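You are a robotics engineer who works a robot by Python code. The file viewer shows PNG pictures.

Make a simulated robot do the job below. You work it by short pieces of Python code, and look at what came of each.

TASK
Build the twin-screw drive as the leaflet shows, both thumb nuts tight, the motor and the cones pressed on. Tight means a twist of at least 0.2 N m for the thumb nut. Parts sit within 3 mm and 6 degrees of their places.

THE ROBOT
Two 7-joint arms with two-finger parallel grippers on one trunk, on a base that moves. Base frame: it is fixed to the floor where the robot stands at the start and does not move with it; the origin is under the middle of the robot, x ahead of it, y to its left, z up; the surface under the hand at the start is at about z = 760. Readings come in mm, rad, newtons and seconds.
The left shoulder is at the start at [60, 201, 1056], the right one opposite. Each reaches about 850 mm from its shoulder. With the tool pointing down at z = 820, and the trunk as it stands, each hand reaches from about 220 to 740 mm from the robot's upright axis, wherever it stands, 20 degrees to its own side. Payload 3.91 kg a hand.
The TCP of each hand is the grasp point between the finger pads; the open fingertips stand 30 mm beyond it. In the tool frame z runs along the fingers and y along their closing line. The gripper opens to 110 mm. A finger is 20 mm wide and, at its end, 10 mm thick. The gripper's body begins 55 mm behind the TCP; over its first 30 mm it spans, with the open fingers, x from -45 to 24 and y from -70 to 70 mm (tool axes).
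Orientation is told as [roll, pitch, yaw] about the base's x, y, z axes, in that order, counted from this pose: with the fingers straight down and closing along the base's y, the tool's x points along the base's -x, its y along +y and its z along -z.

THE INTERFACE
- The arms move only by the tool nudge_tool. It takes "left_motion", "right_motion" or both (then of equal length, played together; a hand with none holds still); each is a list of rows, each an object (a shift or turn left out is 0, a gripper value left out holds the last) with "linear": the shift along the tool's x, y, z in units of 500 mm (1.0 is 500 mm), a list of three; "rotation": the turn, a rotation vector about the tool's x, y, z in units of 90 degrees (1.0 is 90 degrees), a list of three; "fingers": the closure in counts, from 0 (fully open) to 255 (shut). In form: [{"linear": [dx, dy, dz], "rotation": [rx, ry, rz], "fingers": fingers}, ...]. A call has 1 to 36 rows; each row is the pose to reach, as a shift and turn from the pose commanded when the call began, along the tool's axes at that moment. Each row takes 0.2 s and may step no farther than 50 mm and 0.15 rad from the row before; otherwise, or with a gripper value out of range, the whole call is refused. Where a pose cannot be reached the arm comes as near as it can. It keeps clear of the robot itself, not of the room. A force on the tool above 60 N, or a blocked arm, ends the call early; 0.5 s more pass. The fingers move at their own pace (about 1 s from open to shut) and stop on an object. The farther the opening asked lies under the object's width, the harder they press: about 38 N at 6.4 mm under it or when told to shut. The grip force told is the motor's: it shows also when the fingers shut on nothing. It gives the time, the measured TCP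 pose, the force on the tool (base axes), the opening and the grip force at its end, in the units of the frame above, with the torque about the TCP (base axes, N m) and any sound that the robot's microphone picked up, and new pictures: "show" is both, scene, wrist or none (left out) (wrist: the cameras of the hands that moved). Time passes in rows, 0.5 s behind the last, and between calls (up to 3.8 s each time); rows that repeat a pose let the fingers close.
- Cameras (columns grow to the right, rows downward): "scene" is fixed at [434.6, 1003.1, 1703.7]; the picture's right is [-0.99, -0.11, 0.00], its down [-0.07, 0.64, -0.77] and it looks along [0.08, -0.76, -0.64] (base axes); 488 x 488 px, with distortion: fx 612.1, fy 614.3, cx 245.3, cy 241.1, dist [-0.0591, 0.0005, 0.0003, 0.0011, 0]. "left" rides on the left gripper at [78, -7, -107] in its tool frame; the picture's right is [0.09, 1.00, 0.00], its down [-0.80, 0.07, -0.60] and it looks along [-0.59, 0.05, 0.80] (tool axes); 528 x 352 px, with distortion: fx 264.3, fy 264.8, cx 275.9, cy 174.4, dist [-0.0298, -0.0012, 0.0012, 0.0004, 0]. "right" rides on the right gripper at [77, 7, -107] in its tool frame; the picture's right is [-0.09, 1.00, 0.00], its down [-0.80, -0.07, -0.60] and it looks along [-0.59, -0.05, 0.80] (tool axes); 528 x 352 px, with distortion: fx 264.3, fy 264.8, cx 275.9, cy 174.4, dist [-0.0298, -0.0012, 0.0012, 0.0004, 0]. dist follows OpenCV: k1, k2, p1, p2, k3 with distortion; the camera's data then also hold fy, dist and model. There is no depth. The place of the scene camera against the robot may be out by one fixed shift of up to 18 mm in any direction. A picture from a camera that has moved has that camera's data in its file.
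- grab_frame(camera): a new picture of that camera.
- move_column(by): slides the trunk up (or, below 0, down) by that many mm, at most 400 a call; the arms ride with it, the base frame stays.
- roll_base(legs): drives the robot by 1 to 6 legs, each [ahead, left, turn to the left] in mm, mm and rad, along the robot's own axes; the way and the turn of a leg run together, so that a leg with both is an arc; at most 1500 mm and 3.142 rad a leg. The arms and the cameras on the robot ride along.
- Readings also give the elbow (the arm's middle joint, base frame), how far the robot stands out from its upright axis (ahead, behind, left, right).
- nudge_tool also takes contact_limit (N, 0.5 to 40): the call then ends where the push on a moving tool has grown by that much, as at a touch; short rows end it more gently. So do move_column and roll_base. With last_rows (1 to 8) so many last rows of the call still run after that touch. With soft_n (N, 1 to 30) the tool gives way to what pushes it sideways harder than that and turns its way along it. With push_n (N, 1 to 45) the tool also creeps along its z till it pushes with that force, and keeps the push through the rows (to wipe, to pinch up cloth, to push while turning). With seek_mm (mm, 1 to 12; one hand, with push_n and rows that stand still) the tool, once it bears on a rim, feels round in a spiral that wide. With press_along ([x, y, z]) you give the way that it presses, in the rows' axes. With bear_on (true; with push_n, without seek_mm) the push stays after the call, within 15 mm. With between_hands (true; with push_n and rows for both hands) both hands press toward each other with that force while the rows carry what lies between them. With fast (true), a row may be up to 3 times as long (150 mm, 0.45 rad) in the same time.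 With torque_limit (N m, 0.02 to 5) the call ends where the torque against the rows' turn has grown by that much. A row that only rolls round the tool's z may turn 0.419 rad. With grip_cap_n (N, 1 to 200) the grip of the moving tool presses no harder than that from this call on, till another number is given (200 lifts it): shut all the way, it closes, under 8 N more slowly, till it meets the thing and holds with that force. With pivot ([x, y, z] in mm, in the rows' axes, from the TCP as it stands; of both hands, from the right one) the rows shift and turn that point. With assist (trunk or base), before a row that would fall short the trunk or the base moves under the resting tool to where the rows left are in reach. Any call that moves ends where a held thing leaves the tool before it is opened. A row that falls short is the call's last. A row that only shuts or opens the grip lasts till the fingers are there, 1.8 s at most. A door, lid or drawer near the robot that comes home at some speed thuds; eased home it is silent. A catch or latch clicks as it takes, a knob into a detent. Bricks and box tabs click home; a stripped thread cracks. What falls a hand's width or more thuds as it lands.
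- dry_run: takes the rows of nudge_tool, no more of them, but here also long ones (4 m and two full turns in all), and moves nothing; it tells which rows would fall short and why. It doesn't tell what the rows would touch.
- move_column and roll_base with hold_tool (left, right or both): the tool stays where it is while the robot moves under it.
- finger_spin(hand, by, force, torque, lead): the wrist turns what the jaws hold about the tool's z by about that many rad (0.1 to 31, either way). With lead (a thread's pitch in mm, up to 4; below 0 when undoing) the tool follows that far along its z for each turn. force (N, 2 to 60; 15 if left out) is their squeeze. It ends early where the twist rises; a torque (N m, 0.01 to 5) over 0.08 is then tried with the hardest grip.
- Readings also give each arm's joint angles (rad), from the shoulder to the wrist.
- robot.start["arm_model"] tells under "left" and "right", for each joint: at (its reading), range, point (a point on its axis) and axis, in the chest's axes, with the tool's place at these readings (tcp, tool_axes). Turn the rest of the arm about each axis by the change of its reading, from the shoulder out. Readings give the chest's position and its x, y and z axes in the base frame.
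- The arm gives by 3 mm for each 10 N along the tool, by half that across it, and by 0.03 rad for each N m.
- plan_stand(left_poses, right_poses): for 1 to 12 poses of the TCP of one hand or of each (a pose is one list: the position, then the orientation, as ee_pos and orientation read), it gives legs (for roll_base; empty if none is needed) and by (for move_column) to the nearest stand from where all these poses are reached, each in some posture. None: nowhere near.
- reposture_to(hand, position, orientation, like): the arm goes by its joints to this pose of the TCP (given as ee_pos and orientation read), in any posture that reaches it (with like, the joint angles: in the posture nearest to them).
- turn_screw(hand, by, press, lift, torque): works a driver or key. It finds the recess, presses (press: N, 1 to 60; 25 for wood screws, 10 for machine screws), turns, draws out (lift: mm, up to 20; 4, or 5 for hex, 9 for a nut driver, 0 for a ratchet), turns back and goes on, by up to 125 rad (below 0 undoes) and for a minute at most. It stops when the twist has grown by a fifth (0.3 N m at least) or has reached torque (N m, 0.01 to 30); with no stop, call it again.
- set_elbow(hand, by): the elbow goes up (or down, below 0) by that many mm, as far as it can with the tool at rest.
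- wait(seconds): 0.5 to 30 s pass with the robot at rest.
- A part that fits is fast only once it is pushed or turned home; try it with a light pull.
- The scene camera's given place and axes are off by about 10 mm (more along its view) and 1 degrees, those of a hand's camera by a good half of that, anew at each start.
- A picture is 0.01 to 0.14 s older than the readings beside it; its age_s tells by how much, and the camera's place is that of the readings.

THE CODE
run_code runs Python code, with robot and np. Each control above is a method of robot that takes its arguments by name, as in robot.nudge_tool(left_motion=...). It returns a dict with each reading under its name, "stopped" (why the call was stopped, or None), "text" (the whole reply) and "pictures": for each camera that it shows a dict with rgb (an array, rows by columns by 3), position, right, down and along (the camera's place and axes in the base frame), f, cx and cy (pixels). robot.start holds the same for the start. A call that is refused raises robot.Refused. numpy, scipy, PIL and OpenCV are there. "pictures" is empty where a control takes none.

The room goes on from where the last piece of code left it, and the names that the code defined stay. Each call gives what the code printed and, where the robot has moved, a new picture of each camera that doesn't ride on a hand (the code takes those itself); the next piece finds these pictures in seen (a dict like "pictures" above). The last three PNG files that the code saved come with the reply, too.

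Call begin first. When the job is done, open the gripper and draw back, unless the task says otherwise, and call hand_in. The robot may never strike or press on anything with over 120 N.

Request:
begin()

```text
The code runs in /workdir/runs/start0.
time_s: 0.0
left_ee_pos: [483.0, 291.0, 1069.2]
left_orientation: [0.001, 0.001, 0.001]
left_contact_force: [0.9, -0.1, -0.3]
left_torque: [-0.01, 0.01, -0.02]
left_width: 110.0
left_finger_force: 0.1
left_joint angles: [0.017, 0.358, -0.003, 1.47, -0.36, 1.321, 0.07]
left_elbow: [176.4, 311.8, 1355.7]
right_ee_pos: [367.8, -85.1, 1094.3]
right_orientation: [-0.001, 0.001, -0.001]
right_contact_force: [-0.8, 0.1, 0.4]
right_torque: [0.02, -0.01, 0.03]
right_width: 110.1
right_finger_force: 0.0
right_joint angles: [-0.503, 0.244, 0.073, 1.784, -0.319, 1.323, 0.688]
right_elbow: [134.1, -278.9, 1378.4]
trunk travel left (down, up): [-500.0, 90.0]
robot x, y, heading: [-3.1, 1.5, 0.003]
stands out: [527.0, 287.0, 374.0, 348.0]
chest position: [3.4, -0.5, 1056.0]
chest axes: [[1.0, 0.0, -0.0016], [0.0, 1.0, -0.0004], [0.0016, 0.0004, 1.0]]
at 0 s; pictures: scene
```

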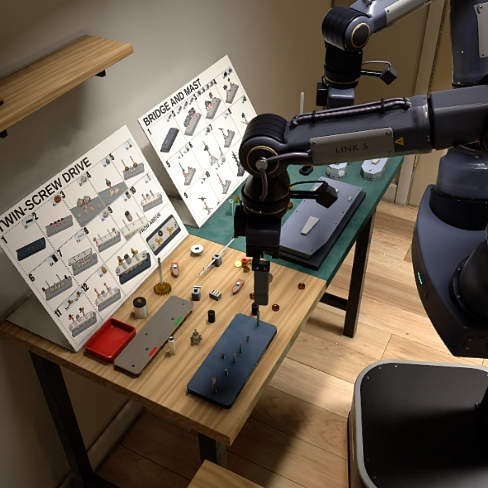

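```python
from PIL import Image
import json
print(robot.start.keys())
print(json.dumps(robot.start['arm_model'],default=lambda o: o.tolist())[:4000])
for c in ['left','right','scene']:
    r=robot.grab_frame(camera=c)
    p=r['pictures'][c]
    print(c,{k:v for k,v in p.items() if k!='rgb'})
    im=Image.fromarray(p['rgb']); im=im.resize((im.width*2,im.height*2),Image.LANCZOS); im.save(c+'.png')
print(r['text'])
```

```text
dict_keys(['stopped', 'text', 'time_s', 'left_ee_pos', 'left_orientation', 'left_contact_force', 'left_torque', 'left_width', 'left_finger_force', 'left_joint angles', 'left_elbow', 'right_ee_pos', 'right_orientation', 'right_contact_force', 'right_torque', 'right_width', 'right_finger_force', 'right_joint angles', 'right_elbow', 'trunk travel left (down, up)', 'robot x, y, heading', 'stands out', 'chest position', 'chest axes', 'pictures', 'arm_model'])
{"left": {"at": [0.01676, 0.35814, -0.00436, 1.47027, -0.36006, 1.32121, 0.07034], "range": [[-2.25147, 2.25147], [-1.46608, 2.05949], [-2.56563, 2.56563], [0.03491, 2.6529], [-2.86234, 2.86234], [-2.00713, 2.00713], [-3.00197, 3.00197]], "point": [[58.5, 145.9, -150.8], [58.3, 201.0, 0.4], [93.7, 234.1, 89.5], [176.2, 311.3, 297.3], [272.8, 304.5, 272.9], [478.0, 290.1, 220.9], [478.2, 290.1, 150.9]], "axis": [[-0.0015, 0.3425, 0.9395], [-0.0162, 0.9394, -0.3425], [-0.349, -0.3263, -0.8785], [-0.0202, 0.9398, -0.3411], [-0.9672, 0.068, 0.2448], [0.0703, 0.9975, 0.0005], [-0.0023, -0.0003, 1.0]], "slides": [false, false, false, false, false, false, false], "tcp": [478.5, 290.1, 15.9], "tool_axes": [[-1.0, 0.0, -0.0023], [0.0, 1.0, 0.0003], [0.0023, 0.0003, -1.0]]}, "right": {"at": [-0.50213, 0.24452, 0.07313, 1.78408, -0.32009, 1.32226, 0.68679], "range": [[-2.25147, 2.25147], [-1.46608, 2.05949], [-2.56563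, 2.56563], [0.03491, 2.6529], [-2.86234, 2.86234], [-2.00713, 2.00713], [-3.00197, 3.00197]], "point": [[58.5, -146.6, -150.9], [58.3, -201.8, 0.2], [79.7, -224.5, 96.7], [129.5, -277.4, 321.9], [204.4, -216.0, 297.5], [363.5, -85.6, 245.7], [363.7, -85.6, 175.7]], "axis": [[0.0015, 0.3433, -0.9393], [-0.4818, 0.8233, 0.3001], [0.2107, -0.2236, 0.9516], [-0.5427, 0.7829, 0.3041], [0.7501, 0.6147, -0.2441], [-0.6341, 0.7733, -0.0011], [0.0022, 0.0004, -1.0]], "slides": [false, false, false, false, false, false, false], "tcp": [364.0, -85.5, 40.7], "tool_axes": [[-1.0, 0.0001, -0.0022], [0.0001, 1.0, 0.0004], [0.0022, 0.0004, -1.0]]}}
left {'position': array([ 405.7,  285.2, 1176.1]), 'right': array([-0.0898,  0.9959, -0.0016]), 'down': array([0.8014, 0.0732, 0.5936]), 'along': array([ 0.5913,  0.052 , -0.8048]), 'f': 264.3, 'cx': 275.9, 'cy': 174.4, 'fy': 264.8, 'dist': array([-0.0298, -0.0012,  0.0012,  0.0004,  0.    ]), 'model': 'radial', 'age_s': 0.031}
right {'position': array([ 292.1,  -78.5, 1202.6]), 'right': array([ 0.0868,  0.9962, -0.0011]), 'down': array([ 0.8018, -0.0693,  0.5936]), 'along': array([ 0.5912, -0.0525, -0.8048]), 'f': 264.3, 'cx': 275.9, 'cy': 174.4, 'fy': 264.8, 'dist': array([-0.0298, -0.0012,  0.0012,  0.0004,  0.    ]), 'model': 'radial', 'age_s': 0.031}
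scene {'position': array([ 434.6, 1003.1, 1703.7]), 'right': array([-0.9942, -0.1079,  0.    ]), 'down': array([-0.0694,  0.6392, -0.7659]), 'along': array([ 0.0826, -0.7615, -0.6429]), 'f': 612.1, 'cx': 245.3, 'cy': 241.1, 'fy': 614.3, 'dist': array([-0.0591,  0.0005,  0.0003,  0.0011,  0.    ]), 'model': 'radial', 'age_s': 0.041}
taken
at 0 s; pictures: left.png, right.png, scene.png
```

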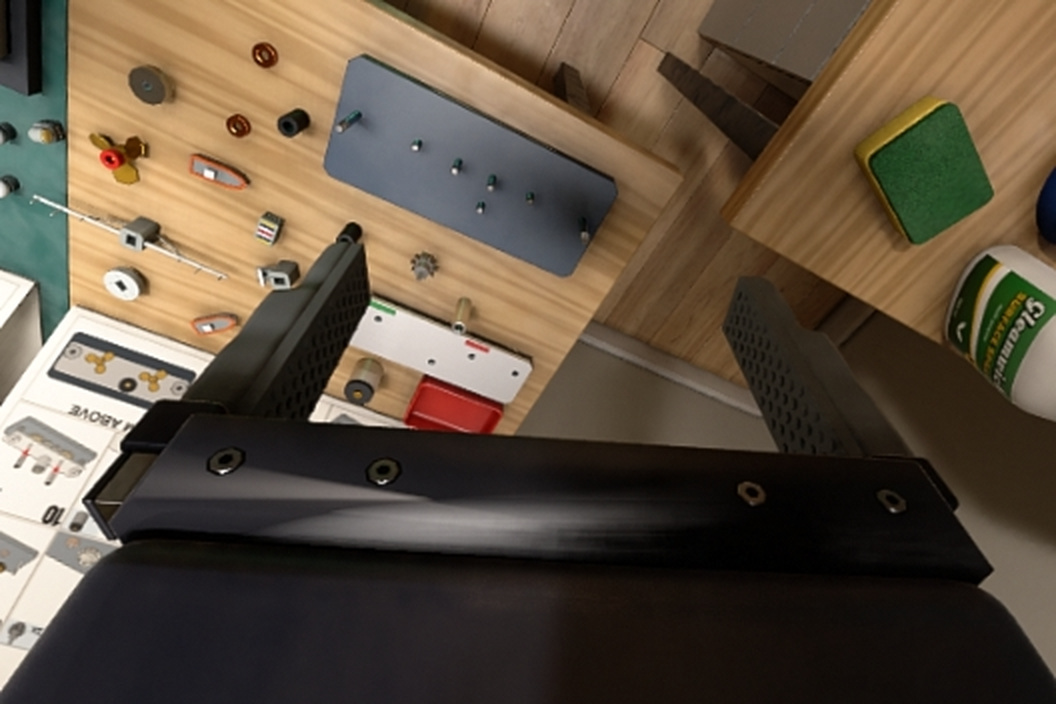

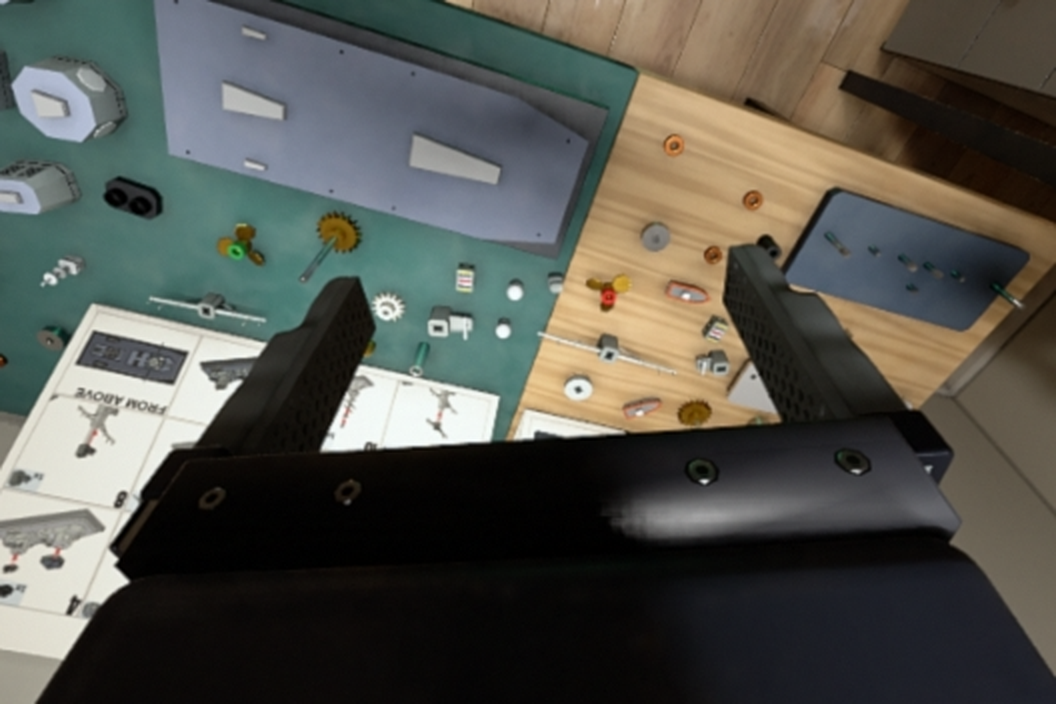

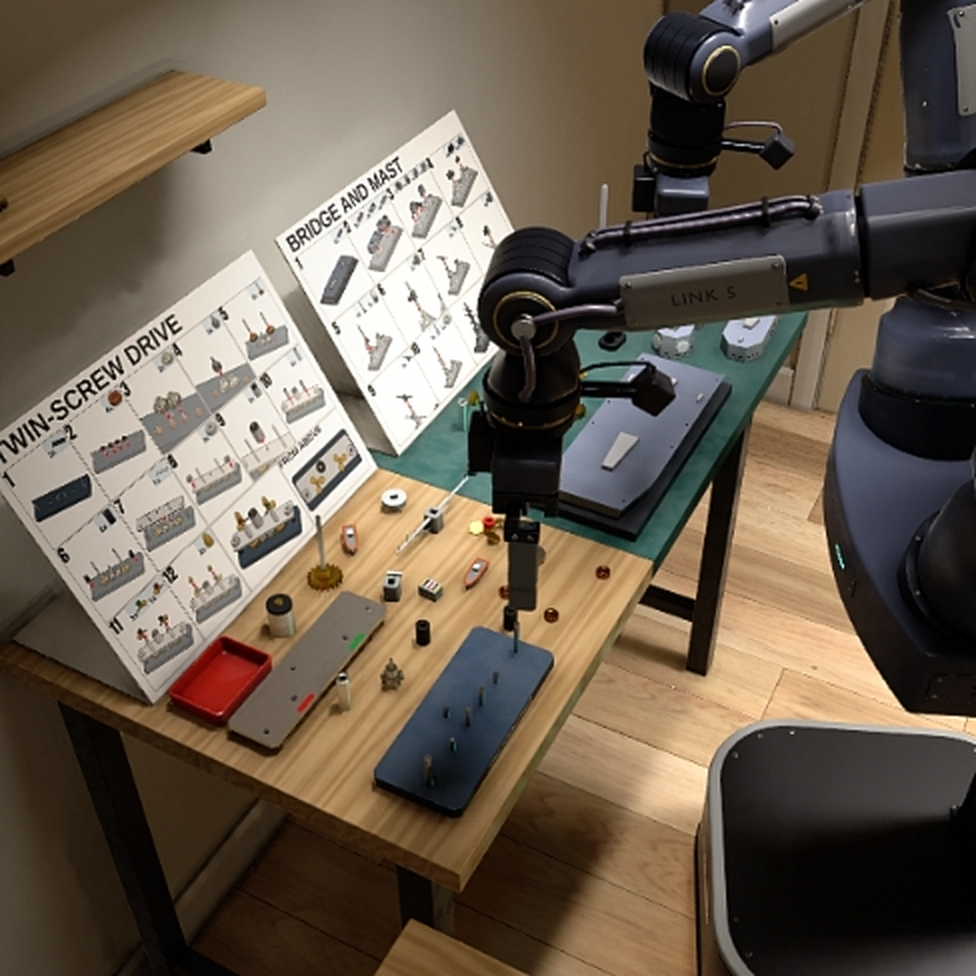

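```python
import cv2, time
from scipy.spatial.transform import Rotation as Rot
R0=np.diag([-1.,1,-1])
def ori2R(o): return Rot.from_euler('xyz',o).as_matrix()@R0
def R2ori(R): return Rot.from_matrix(R@R0.T).as_euler('xyz')
def Kd(p): return np.array([[p['f'],0,p['cx']],[0,p['fy'],p['cy']],[0,0,1.]]),np.array(p['dist'],float)
def camR(p):
    M=np.stack([p['right'],p['down'],p['along']],1).astype(float)
    u,s,vt=np.linalg.svd(M); return u@vt
def ray(p,uv):
    K,d=Kd(p); n=cv2.undistortPoints(np.array(uv,float).reshape(-1,1,2),K,d).reshape(-1,2)
    v=np.c_[n,np.ones(len(n))]@camR(p).T
    return v/np.linalg.norm(v,axis=1,keepdims=True)
def onz(p,uv,z):
    v=ray(p,uv); o=np.array(p['position'],float); t=(z-o[2])/v[:,2]
    return (o+v*t[:,None]).squeeze()
def proj(p,X):
    K,d=Kd(p); Xc=(np.array(X,float).reshape(-1,3)-p['position'])@camR(p)
    uv,_=cv2.projectPoints(Xc,np.zeros(3),np.zeros(3),K,d); return uv.reshape(-1,2).squeeze()
def tri(obs):
    A=np.zeros((3,3));b=np.zeros(3)
    for p,uv in obs:
        v=ray(p,uv)[0];M=np.eye(3)-np.outer(v,v);A+=M;b+=M@p['position']
    X=np.linalg.solve(A,b)
    return X,[np.round(proj(p,X)-uv,1) for p,uv in obs]
def grab(c): return robot.grab_frame(camera=c)['pictures'][c]
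np.set_printoptions(precision=2,suppress=True,linewidth=160)
P0={c:grab(c) for c in ['left','right','scene']}
S=P0['scene']
for n,uv in dict(tabFL=(459,880),tabFR=(655,558),leafBL=(153,704),leafBR=(377,466),baseA=(375,780),baseB=(460,815),baseC=(555,655),baseD=(478,625),tray=(220,680),leaf2BL=(398,456),other=(412,922)).items():
    print(n,onz(S,np.array(uv)/2,760))
L=P0['left']
for n,uv in dict(tabFL=(682,175),leafBR=(75,307),baseA=(572,277),baseB=(618,180),baseC=(358,55),baseD=(323,165),tray=(455,410),other=(724,218)).items():
    print(n,onz(L,np.array(uv)/2,760))
Rr=P0['right']
for n,uv in dict(tabFR=(637,68),leafBR=(523,410),leaf2BL=(498,397),leaf2BR=(93,305)).items():
    print(n,onz(Rr,np.array(uv)/2,760))
```

```text
tabFL [525.49 421.05 760.  ]
tabFR [359.02  -3.87 760.  ]
leafBL [852.33 260.72 760.  ]
leafBR [ 696.86 -130.08  760.  ]
baseA [616.75 325.28 760.  ]
baseB [533.02 354.73 760.  ]
baseC [460.39 151.94 760.  ]
baseD [543.93 118.72 760.  ]
tray [794.32 222.75 760.  ]
leaf2BL [ 674.59 -151.98  760.  ]
other [559.92 465.29 760.  ]
tabFL [532.2  399.28 760.  ]
leafBR [ 702.95 -143.71  760.  ]
baseA [630.86 322.87 760.  ]
baseB [540.93 349.51 760.  ]
baseC [468.79 153.55 760.  ]
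baseD [549.19 116.88 760.  ]
tray [801.8  216.12 760.  ]
other [564.11 442.4  760.  ]
tabFR [361.2  -20.64 760.  ]
leafBR [ 700.45 -147.5   760.  ]
leaf2BL [ 678.53 -172.96  760.  ]
leaf2BR [ 522.52 -562.23  760.  ]
at 0 s; pictures: none, as the robot has not moved
```

```python
ST={'r':robot.start}
def upd(r):
    if 'left_ee_pos' in r: ST['r']=r
    return r
def pose(h):
    r=ST['r']; return np.array(r[h+'_ee_pos'],float),ori2R(r[h+'_orientation'])
def rep(h,r=None):
    r=r or ST['r']
    print(h,'t',r['time_s'],'pos',r[h+'_ee_pos'],'ori',r[h+'_orientation'],'F',r[h+'_contact_force'],'T',r[h+'_torque'],'w',r[h+'_width'],'gf',r[h+'_finger_force'],'stop',r['stopped'])
def rows_for(R,dp,dR,step=40,astep=0.12,fingers=None,nmin=1):
    # dp in base axes, dR: rotvec in base axes
    n=int(max(nmin,np.ceil(np.linalg.norm(dp)/step),np.ceil(np.linalg.norm(dR)/astep)))
    out=[]
    for i in range(1,n+1):
        row={'linear':(R.T@dp*i/n/500).tolist(),'rotation':(R.T@dR*i/n/(np.pi/2)).tolist()}
        if fingers is not None: row['fingers']=int(fingers)
        out.append(row)
    return out
def nudge(h,rows,**kw):
    return upd(robot.nudge_tool(**{h+'_motion':rows},**kw))
def delta(h,pos=None,R=None):
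    p0,Rc=pose(h)
    dp=np.zeros(3) if pos is None else np.array(pos,float)-p0
    dR=np.zeros(3) if R is None else Rot.from_matrix(R@Rc.T).as_rotvec()
    return Rc,dp,dR
def goto(h,pos=None,R=None,step=40,astep=0.12,fingers=None,quiet=False,**kw):
    for k in range(4):
        Rc,dp,dR=delta(h,pos,R)
        rows=rows_for(Rc,dp,dR,step,astep,fingers)
        r=nudge(h,rows[:36],**kw)
        if len(rows)<=36 or r['stopped']: break
    if not quiet: rep(h)
    if pos is not None and np.linalg.norm(pose(h)[0]-pos)>4 and not r['stopped']: print('SHORT',pose(h)[0]-pos, r['text'][:400])
    return r
def rel(h,dp,dR=(0,0,0),step=40,astep=0.12,fingers=None,hold=0,quiet=False,**kw):
    rows=rows_for(pose(h)[1],np.array(dp,float),np.array(dR,float),step,astep,fingers)
    rows+= [rows[-1]]*hold
    r=nudge(h,rows,**kw)
    if not quiet: rep(h)
    return r
def dry(h,pos=None,R=None):
    Rc,dp,dR=delta(h,pos,R); rows=rows_for(Rc,dp,dR,60,0.2)
    return robot.dry_run(**{h+'_motion':rows})['text']
def save(p,name,s=2,rot=True,box=None):
    a=p['rgb'] if isinstance(p,dict) else p
    if box is not None: a=a[max(0,box[1]):box[3],max(0,box[0]):box[2]]
    if rot: a=a[::-1,::-1]
    im=Image.fromarray(np.ascontiguousarray(a)); im.resize((int(im.width*s),int(im.height*s)),Image.BICUBIC).save(name+'.png')
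TY=np.radians(-22.2)
ef=np.array([np.cos(TY),np.sin(TY),0]); el=np.array([-np.sin(TY),np.cos(TY),0]); ez=np.array([0,0,1.])
# leaflet's top right corner
BR=onz(S,np.array([377,466])/2,760)
v=ray(S,np.array([250,251])/2)[0]; t=((BR-S['position'])@el)/(v@el); TR=S['position']+t*v
print(BR,TR,(TR-BR)@ef,(TR-BR)[2],np.linalg.norm(TR-BR))
# shelf
print(robot.dry_run(left_motion=[{'linear':[0,0,0]}])['text'])
```

```text
[ 696.86 -130.08  760.  ] [ 838.79 -188.   1014.72] 153.2960270875754 254.71950087863377 297.2905919276541
every row is in reach
at 0 s; pictures: scene
```

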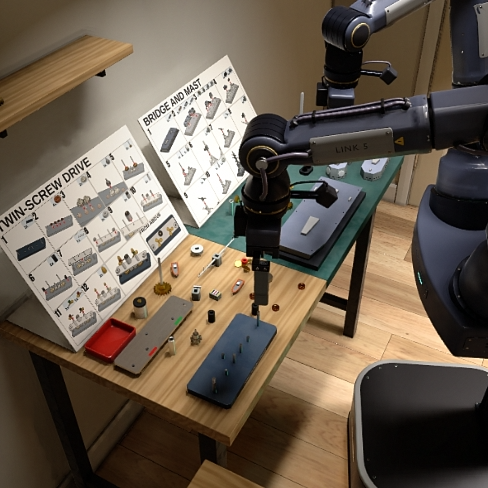

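```python
CAM={'left':np.array([78,-7,-107.]),'right':np.array([77,7,-107.])}
LB=np.array([779,48,760.]); lu=0.5*ef+0.866*ez; ln=-0.866*ef+0.5*ez
def leafpt(a,b): return LB+el*a+lu*b   # a: to the left from the middle, b: up along the sheet
def leafview(h,a,b,d,tilt=40):
    R=ori2R([0,-np.radians(tilt),TY])
    c=leafpt(a,b)+ln*d
    return c-R@CAM[h],R
pos,R=leafview('left',0,150,330)
print(pos,dry('left',pos,R))
goto('left',pos,R)
p=grab('left'); save(p,'a',2.5)
```

```text
[ 705.49   85.56 1023.07] every row is in reach
left t 2.7 pos [704.4, 83.5, 1020.7] ori [-0.004, -0.697, -0.381] F [-0.9, -0.2, -0.4] T [0.01, -0.02, 0.02] w 110.0 gf 0.0 stop None
at 3 s; pictures: scene, a.png
```

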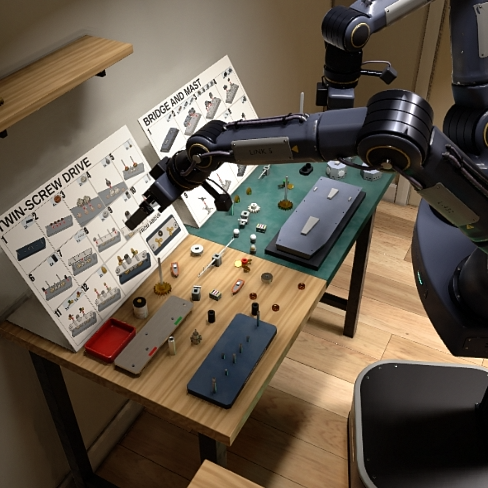

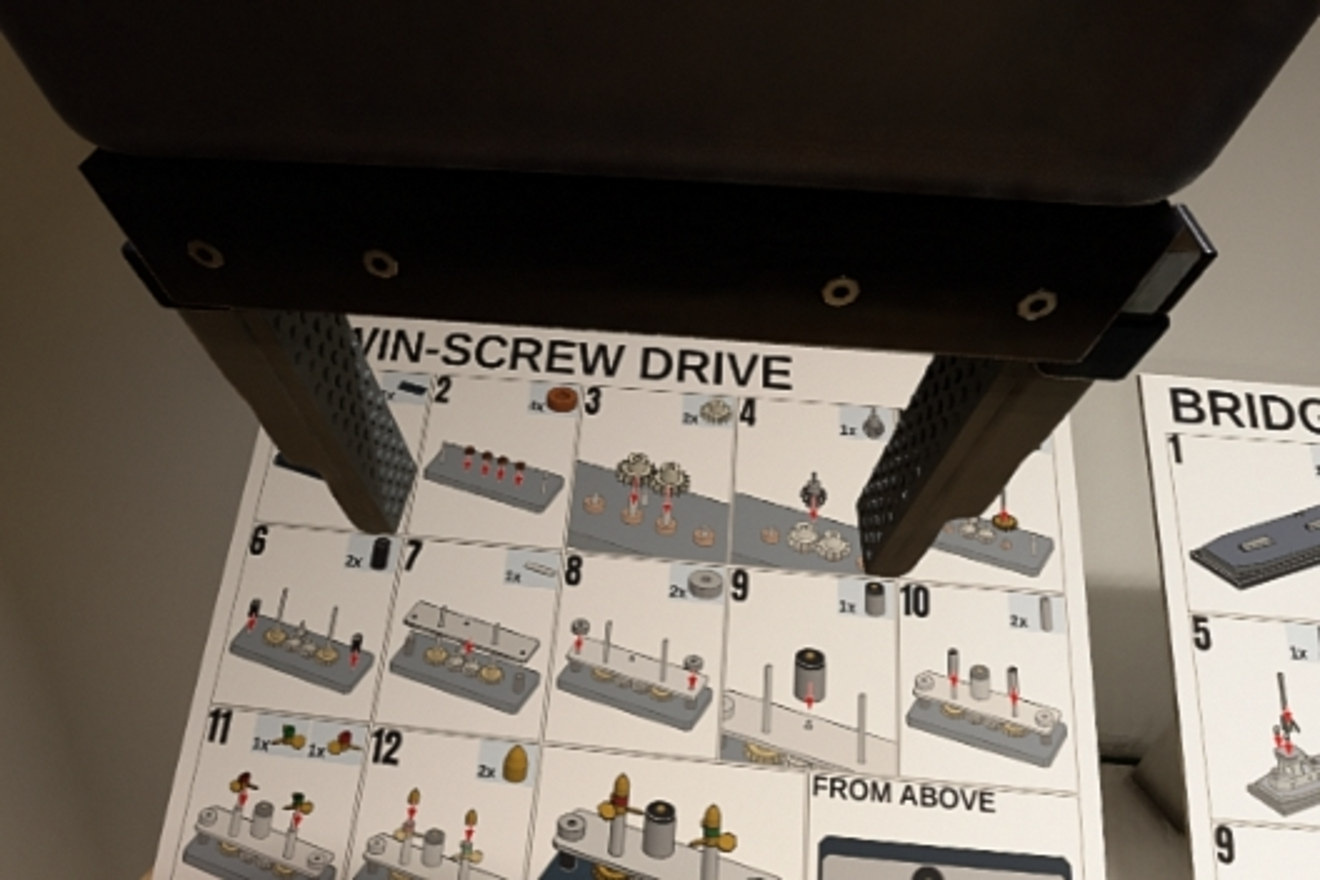

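```python
g=onz(S,np.array([324,578])/2,770); v=ray(S,np.array([319,515])/2)[0]; t=(g[1]-S['position'][1])/v[1]; print(g,S['position']+t*v)
def rect_plane(p,O,u,v,W,H,s):
    xs=(np.arange(int(W*s))+.5)/s; ys=(np.arange(int(H*s))+.5)/s
    X=O[None,None]+xs[None,:,None]*u+ys[:,None,None]*v
    Xc=(X-p['position'])@camR(p); x=Xc[...,0]/Xc[...,2]; y=Xc[...,1]/Xc[...,2]
    k1,k2,p1,p2,k3=p['dist']; r2=x*x+y*y; q=1+k1*r2+k2*r2*r2
    xd=x*q+2*p1*x*y+p2*(r2+2*x*x); yd=y*q+p1*(r2+2*y*y)+2*p2*x*y
    mu=xd*p['f']+p['cx']; mv=yd*p['fy']+p['cy']; bad=(Xc[...,2]<0)|(r2>4); mu[bad]=-10
    return cv2.remap(p['rgb'],mu.astype('f4'),mv.astype('f4'),cv2.INTER_CUBIC)
def grabavg(c,n=3):
    ps=[grab(c) for i in range(n)]
    p=dict(ps[-1]); p['rgb']=np.mean([q['rgb'] for q in ps],0).round().astype('u1'); return p
LP={}
for i,a in enumerate([130,0,-130]):
    pos,R=leafview('left',a,240,195,32)
    print(dry('left',pos,R))
    goto('left',pos,R)
    p=grabavg('left'); LP[(a,240)]=p
    Image.fromarray(rect_plane(p,leafpt(a+115,290),-el,-lu,230,160,6)).save('abc'[i]+'.png')
```

```text
[717.27  77.26 770.  ] [714.36  77.26 861.43]
left hand would fall short: row 3, 4 (row 3: joint 4 at its end (1 is at the shoulder); short by 42.0 mm and 0.035 rad; no clear posture reaches the last pose from here; it does with the base 200.0 mm ahead and 0.0 to the left; with assist the robot looks for a place from which the rows are in reach)
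left t 4.5 pos [807.9, 115.4, 1019.9] ori [0.002, -0.626, -0.387] F [-0.3, -0.6, 0.6] T [0.0, -0.03, 0.01] w 110.0 gf 0.0 stop None
SHORT [-91.36 -31.49   3.97] time_s: 4.5
left_ee_pos: [807.9, 115.4, 1019.9]
left_orientation: [0.002, -0.626, -0.387]
left_contact_force: [-0.3, -0.6, 0.6]
left_torque: [0.0, -0.03, 0.01]
left_width: 110.0
left_finger_force: 0.0
left_joint angles: [-0.131, 1.377, 0.143, 0.04, -0.3, 1.164, -0.335]
left_elbow: [385.4, 183.9, 1128.9]
left hand out of reach, approached as far as the arm can: row 4 (row 4: joint 4 at its end (1 i
left hand would fall short: row 1, 2 (row 1: joint 4 at its end (1 is at the shoulder); short by 46.0 mm and 0.035 rad; no clear posture reaches the last pose from here; it does with the base 200.0 mm ahead and 0.0 to the left; with assist the robot looks for a place from which the rows are in reach)
left t 5.3 pos [808.9, 112.6, 1019.1] ori [0.001, -0.624, -0.388] F [0.3, -1.2, -0.5] T [-0.01, 0.04, 0.0] w 110.0 gf 0.1 stop None
SHORT [-41.24  86.07   3.17] time_s: 5.3
left_ee_pos: [808.9, 112.6, 1019.1]
left_orientation: [0.001, -0.624, -0.388]
left_contact_force: [0.3, -1.2, -0.5]
left_torque: [-0.01, 0.04, 0.0]
left_width: 110.0
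left_finger_force: 0.1
left_joint angles: [-0.131, 1.386, 0.195, 0.037, -0.353, 1.161, -0.333]
left_elbow: [389.2, 181.4, 1128.5]
left hand out of reach, approached as far as the arm can: row 1 (row 1: joint 4 at its end (
left hand would fall short: row 1, 2, 3, 4 (row 1: joint 4 at its end (1 is at the shoulder); short by 26.0 mm and 0.017 rad; no clear posture reaches the last pose from here; it does with the base 200.0 mm ahead and 0.0 to the left; with assist the robot looks for a place from which the rows are in reach)
left t 6.3 pos [803.3, 79.3, 1021.2] ori [0.009, -0.619, -0.392] F [0.6, -0.3, -0.2] T [0.02, 0.0, -0.01] w 110.0 gf 0.1 stop None
SHORT [  2.28 173.13   5.27] time_s: 6.3
left_ee_pos: [803.3, 79.3, 1021.2]
left_orientation: [0.009, -0.619, -0.392]
left_contact_force: [0.6, -0.3, -0.2]
left_torque: [0.02, 0.0, -0.01]
left_width: 110.0
left_finger_force: 0.1
left_joint angles: [-0.182, 1.393, 0.22, 0.049, -0.417, 1.154, -0.271]
left_elbow: [388.2, 165.8, 1132.6]
left hand out of reach, approached as far as the arm can: row 2 (row 2: joint 4 at its end (1
at 6 s; pictures: scene, a.png, b.png, c.png
```

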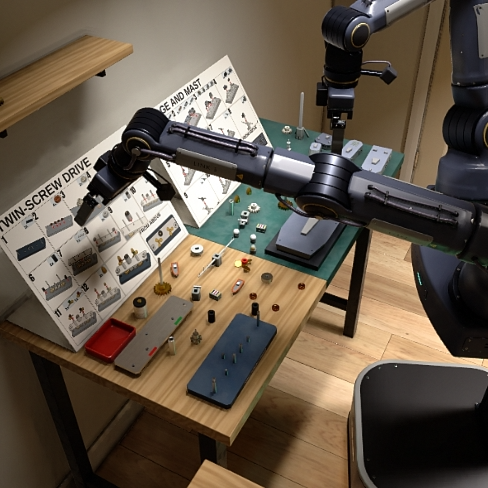

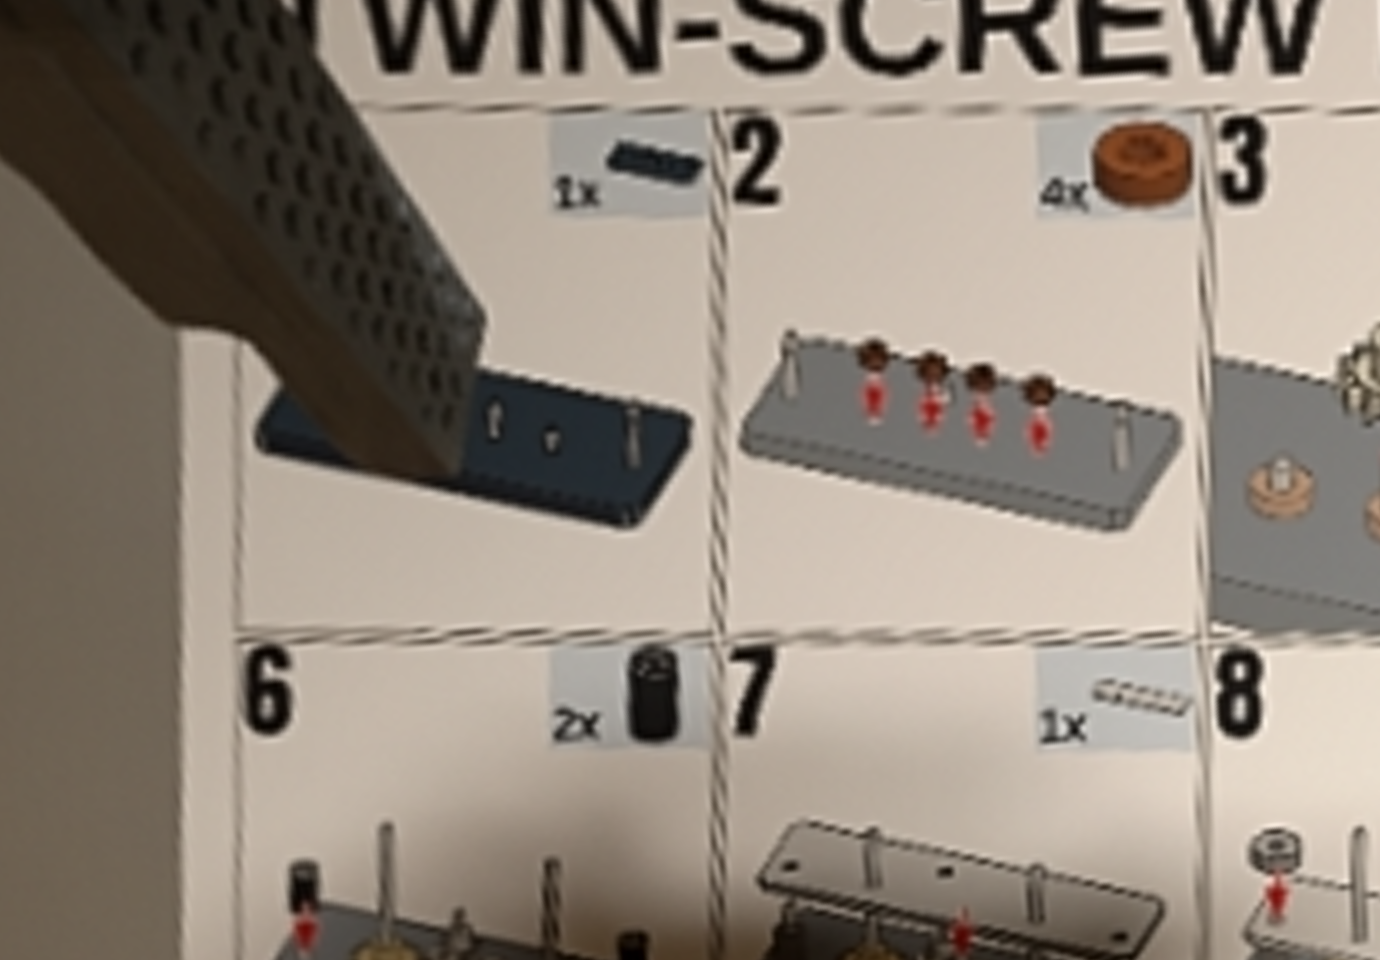

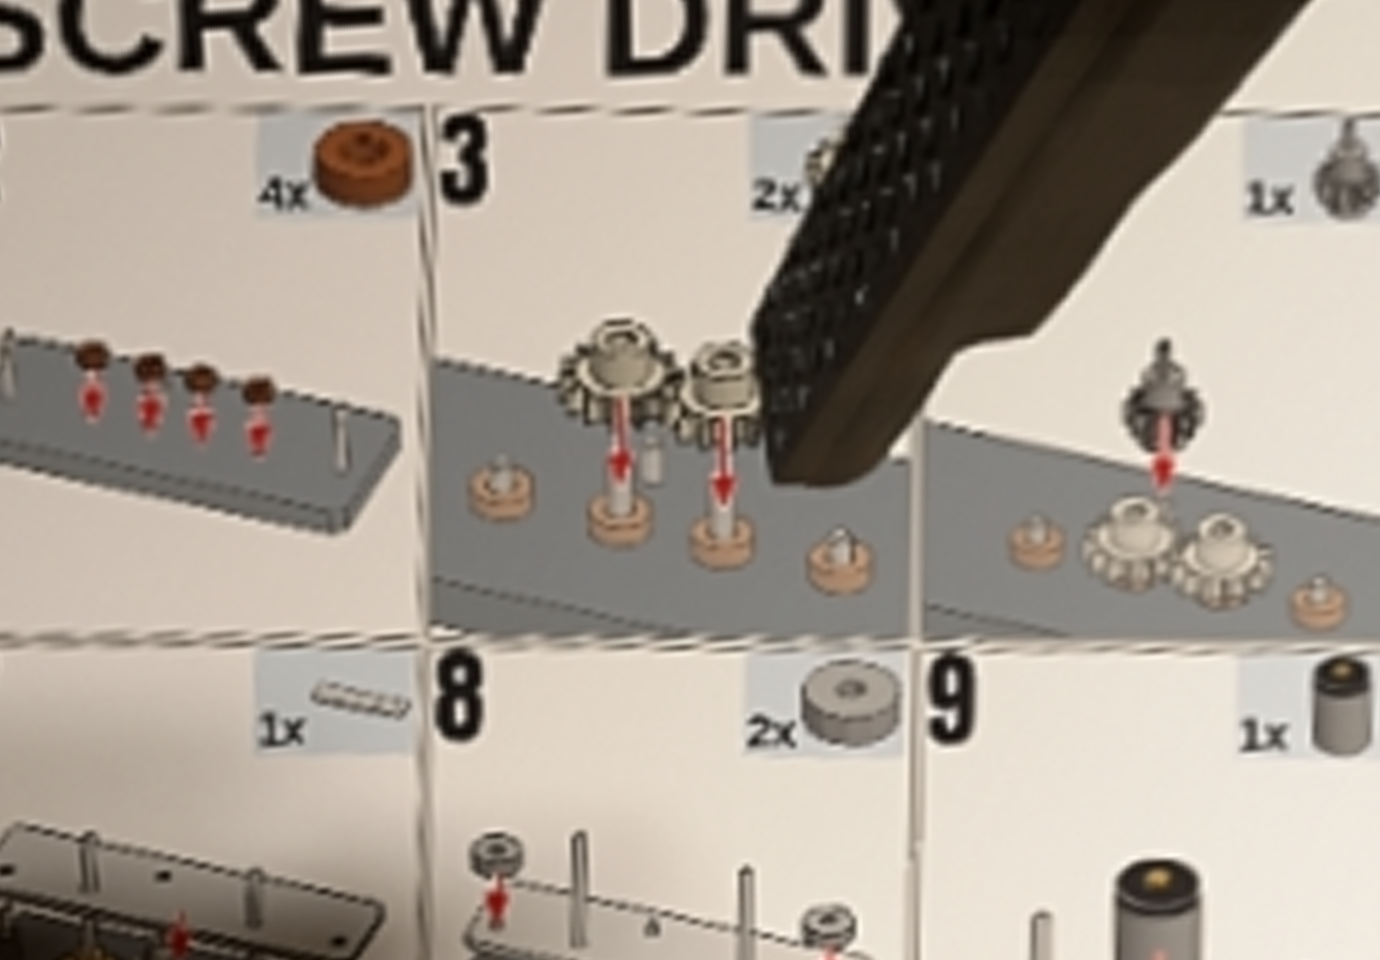

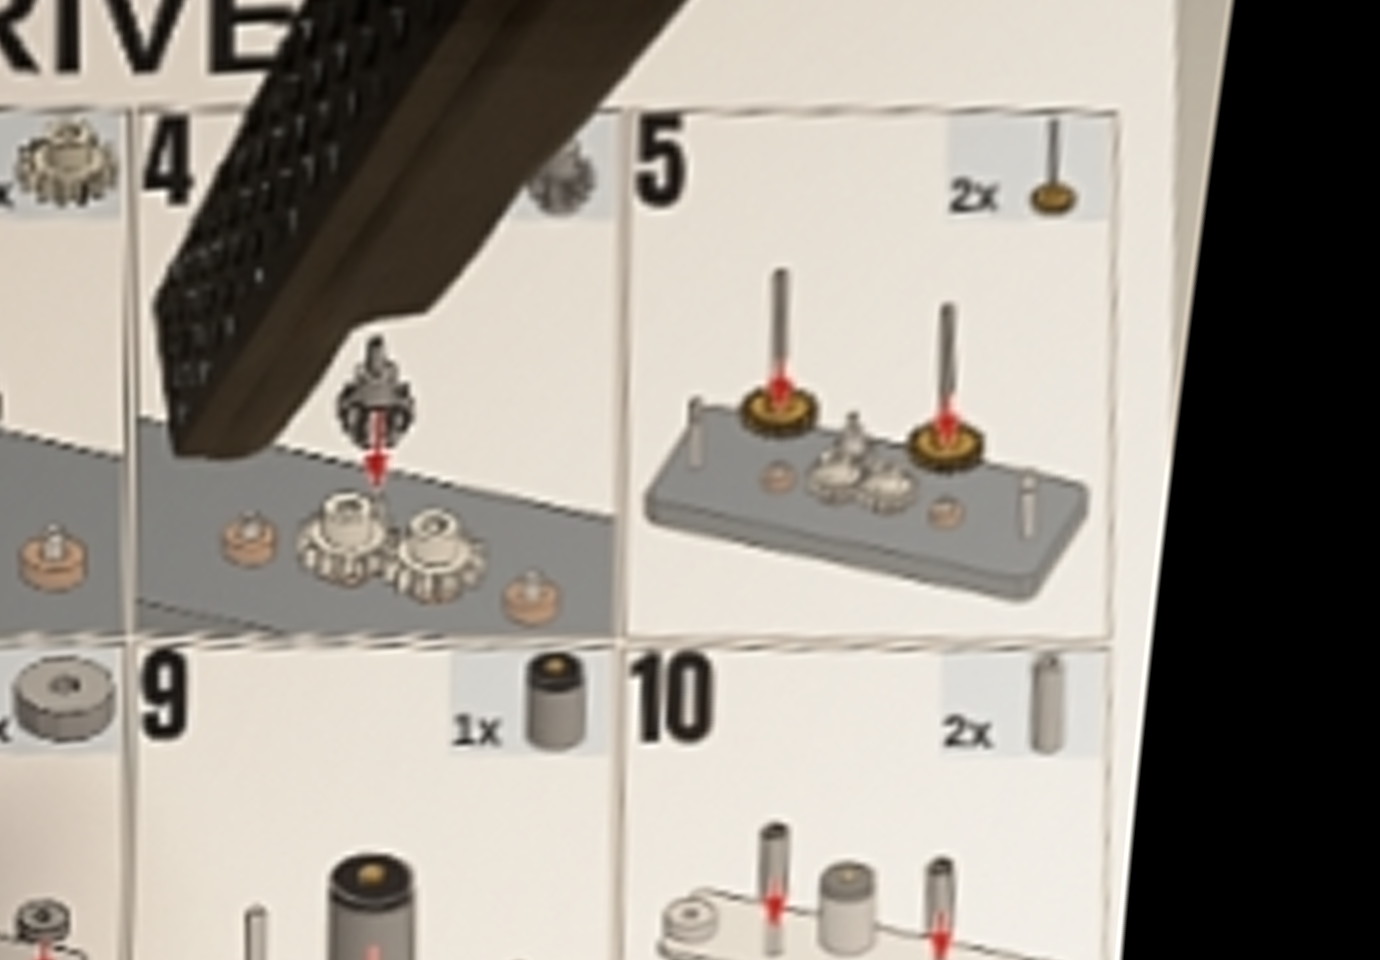

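```python
def sgoto(h,pos=None,R=None,**kw):
    t=dry(h,pos,R)
    if 'every row is in reach' not in t:
        print('NOT REACHABLE',t); return None
    return goto(h,pos,R,**kw)
for i,(a,d) in enumerate([(110,235),(0,215),(-110,215)]):
    pos,R=leafview('left',a,130,d,32)
    print(pos)
    sgoto('left',pos,R)
    p=grabavg('left'); LP[(a,130)]=p
    Image.fromarray(rect_plane(p,leafpt(a+115,190),-el,-lu,230,190,5.5)).save('abc'[i]+'.png')
```

```text
[808.71 162.24 940.67]
left t 8.4 pos [809.1, 164.2, 942.8] ori [-0.007, -0.556, -0.389] F [0.6, -1.1, -0.7] T [-0.01, 0.0, -0.02] w 110.0 gf 0.0 stop None
[783.18  53.85 930.67]
left t 9.6 pos [783.9, 54.2, 930.2] ori [0.0, -0.564, -0.389] F [-1.3, 0.6, 0.8] T [-0.01, 0.01, 0.02] w 110.0 gf 0.2 stop None
[741.62 -47.99 930.67]
left t 10.7 pos [740.8, -49.2, 931.5] ori [0.008, -0.551, -0.39] F [-0.4, -0.6, -0.4] T [-0.01, 0.03, -0.01] w 110.0 gf 0.1 stop None
at 11 s; pictures: scene, a.png, b.png, c.png
```

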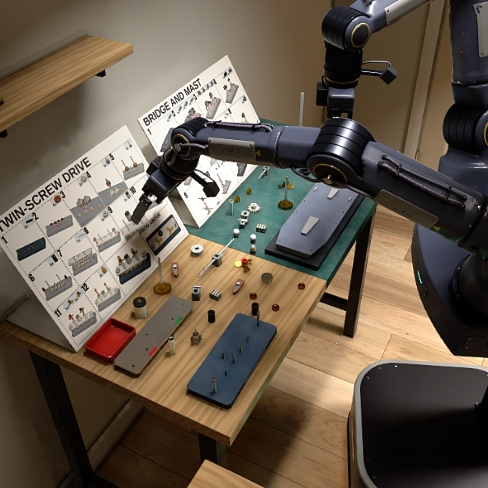

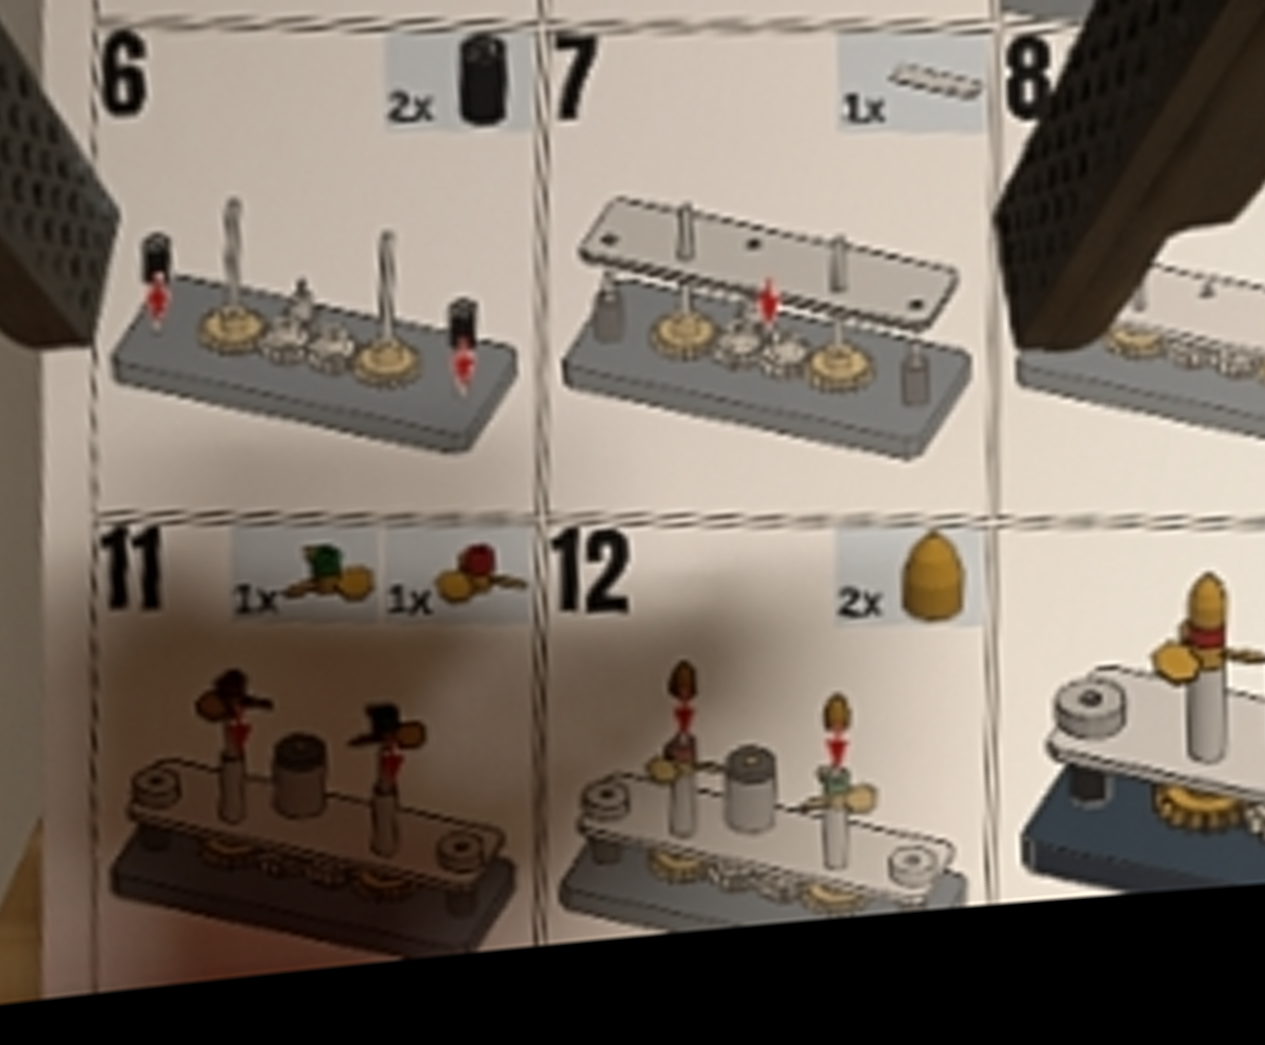

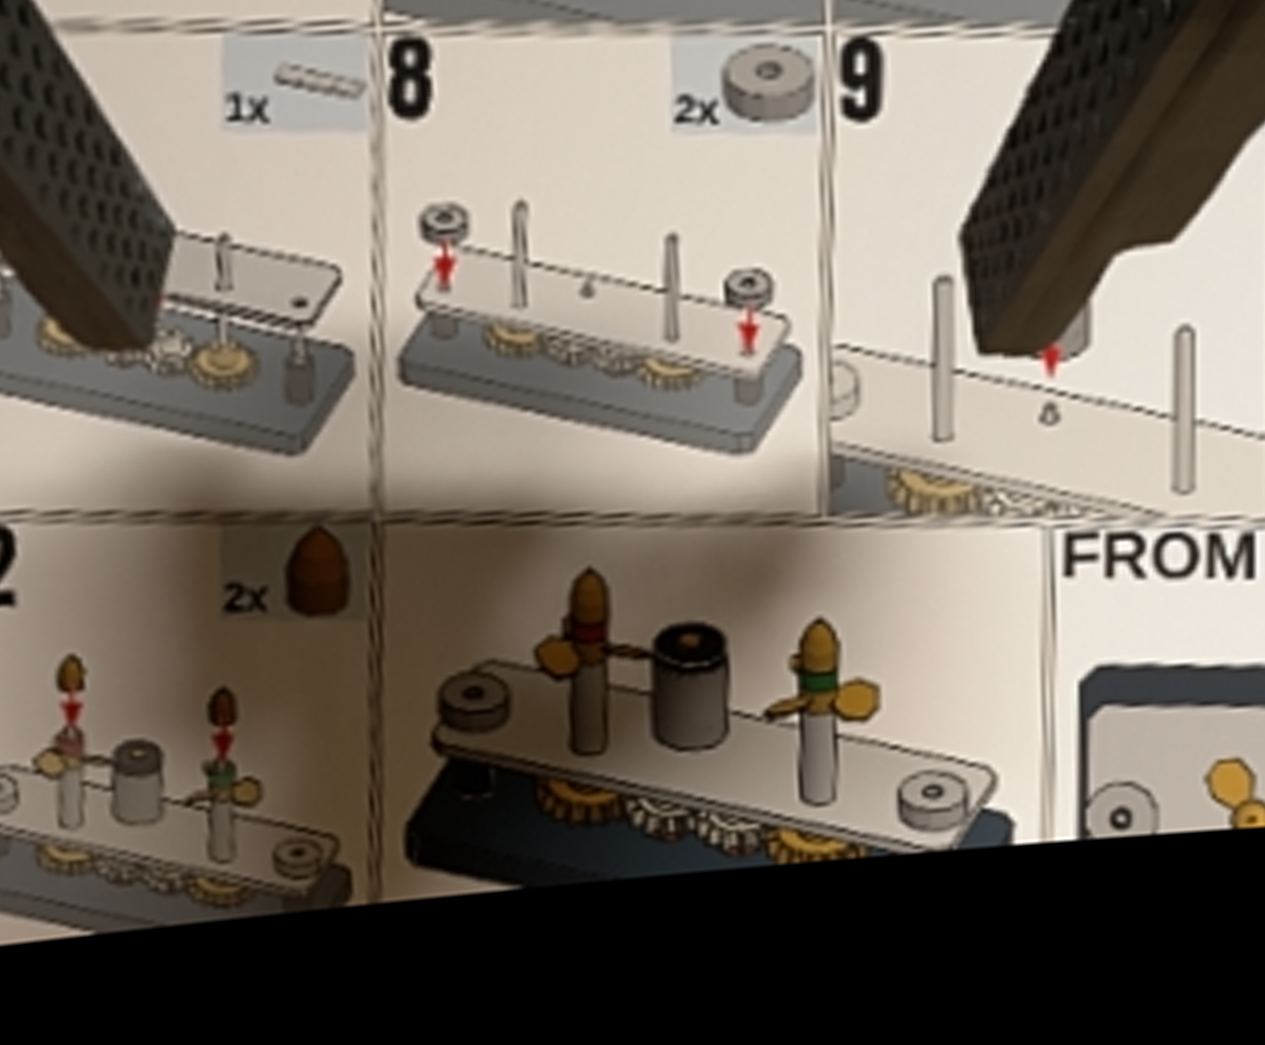

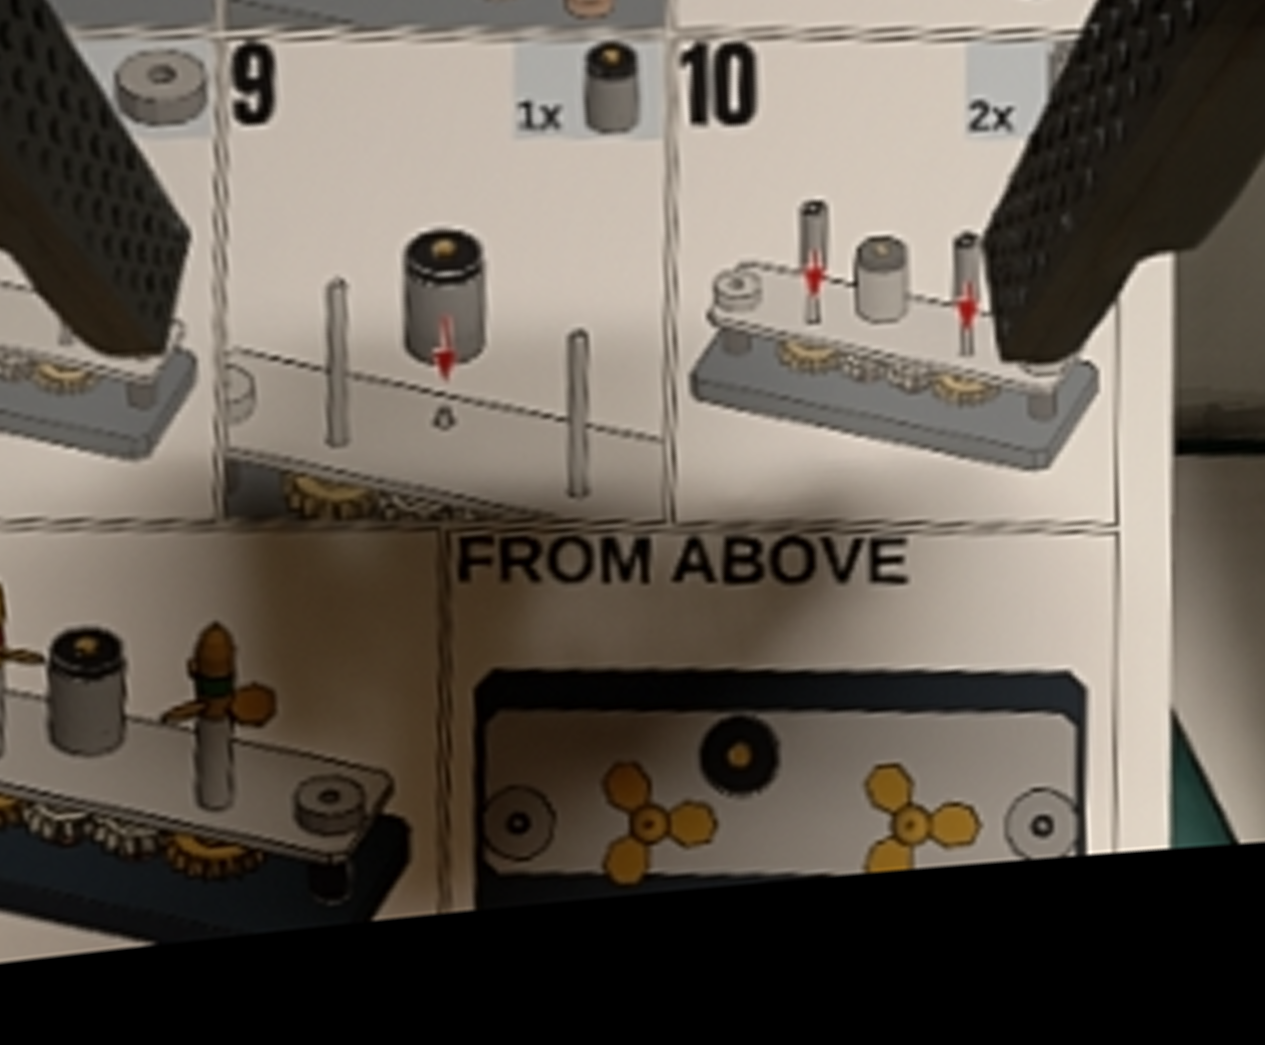

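```python
def T(f,l,z): return ef*f+el*l+ez*z
def FL(X): X=np.array(X,float); return np.stack([X@ef,X@el,X@ez],-1)
def Rd(yaw=0,tilt=0): return ori2R([0,-np.radians(tilt),TY+np.radians(yaw)])
def top(p,f0,f1,l0,l1,z=760,s=4,name=None,grid=20):
    a=rect_plane(p,T(f1,l1,z),-el,-ef,l1-l0,f1-f0,s).copy()
    if grid:
        for f in range(int(np.ceil(f0/grid))*grid,int(f1)+1,grid):
            y=int((f1-f)*s); cv2.line(a,(0,y),(12,y),(255,255,0),1); cv2.putText(a,str(f),(14,y+4),0,0.4,(255,255,0),1)
        for l in range(int(np.ceil(l0/grid))*grid,int(l1)+1,grid):
            x=int((l1-l)*s); cv2.line(a,(x,0),(x,12),(255,255,0),1); cv2.putText(a,str(l),(x-12,24),0,0.4,(255,255,0),1)
    if name: Image.fromarray(a).save(name+'.png')
    return a
SV=[]
sgoto('left',T(600,230,960),Rd(0,0))
for i,(f,l) in enumerate([(560,200),(560,450),(430,420)]):
    sgoto('left',T(f,l,930),Rd(0,0))
    p=grabavg('left'); SV.append(p); save(p,'abc'[i],2.6,box=(0,0,528,240))
```

```text
left t 12.8 pos [643.0, -14.7, 956.3] ori [-0.002, -0.005, -0.384] F [-0.6, -0.1, -0.7] T [0.01, 0.0, 0.01] w 110.0 gf 0.1 stop None
left t 13.8 pos [596.0, -24.1, 929.0] ori [-0.001, -0.003, -0.388] F [-0.1, -0.2, 0.2] T [-0.06, -0.02, -0.01] w 110.0 gf 0.0 stop None
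left t 16.3 pos [688.4, 205.1, 934.1] ori [0.002, 0.002, -0.388] F [0.5, -0.1, -0.5] T [0.03, -0.02, 0.03] w 110.0 gf 0.0 stop None
SHORT [-0.12  0.05  4.1 ] time_s: 16.3
left_ee_pos: [688.4, 205.1, 934.1]
left_orientation: [0.002, 0.002, -0.388]
left_contact_force: [0.5, -0.1, -0.5]
left_torque: [0.03, -0.02, 0.03]
left_width: 110.0
left_finger_force: 0.0
left_joint angles: [-0.023, 1.213, 0.079, 0.485, -0.428, 1.473, -0.29]
left_elbow: [374.5, 235.3, 1171.9]
right_ee_pos: [367.9, -86.0, 1095.3]
right_orientation: [-0.001, 0.001, -0.001]
right_contact
left t 17.6 pos [555.3, 224.6, 929.6] ori [0.002, 0.0, -0.388] F [0.0, -0.2, 0.8] T [0.02, -0.02, 0.03] w 110.0 gf 0.0 stop None
at 18 s; pictures: scene, a.png, b.png, c.png
```

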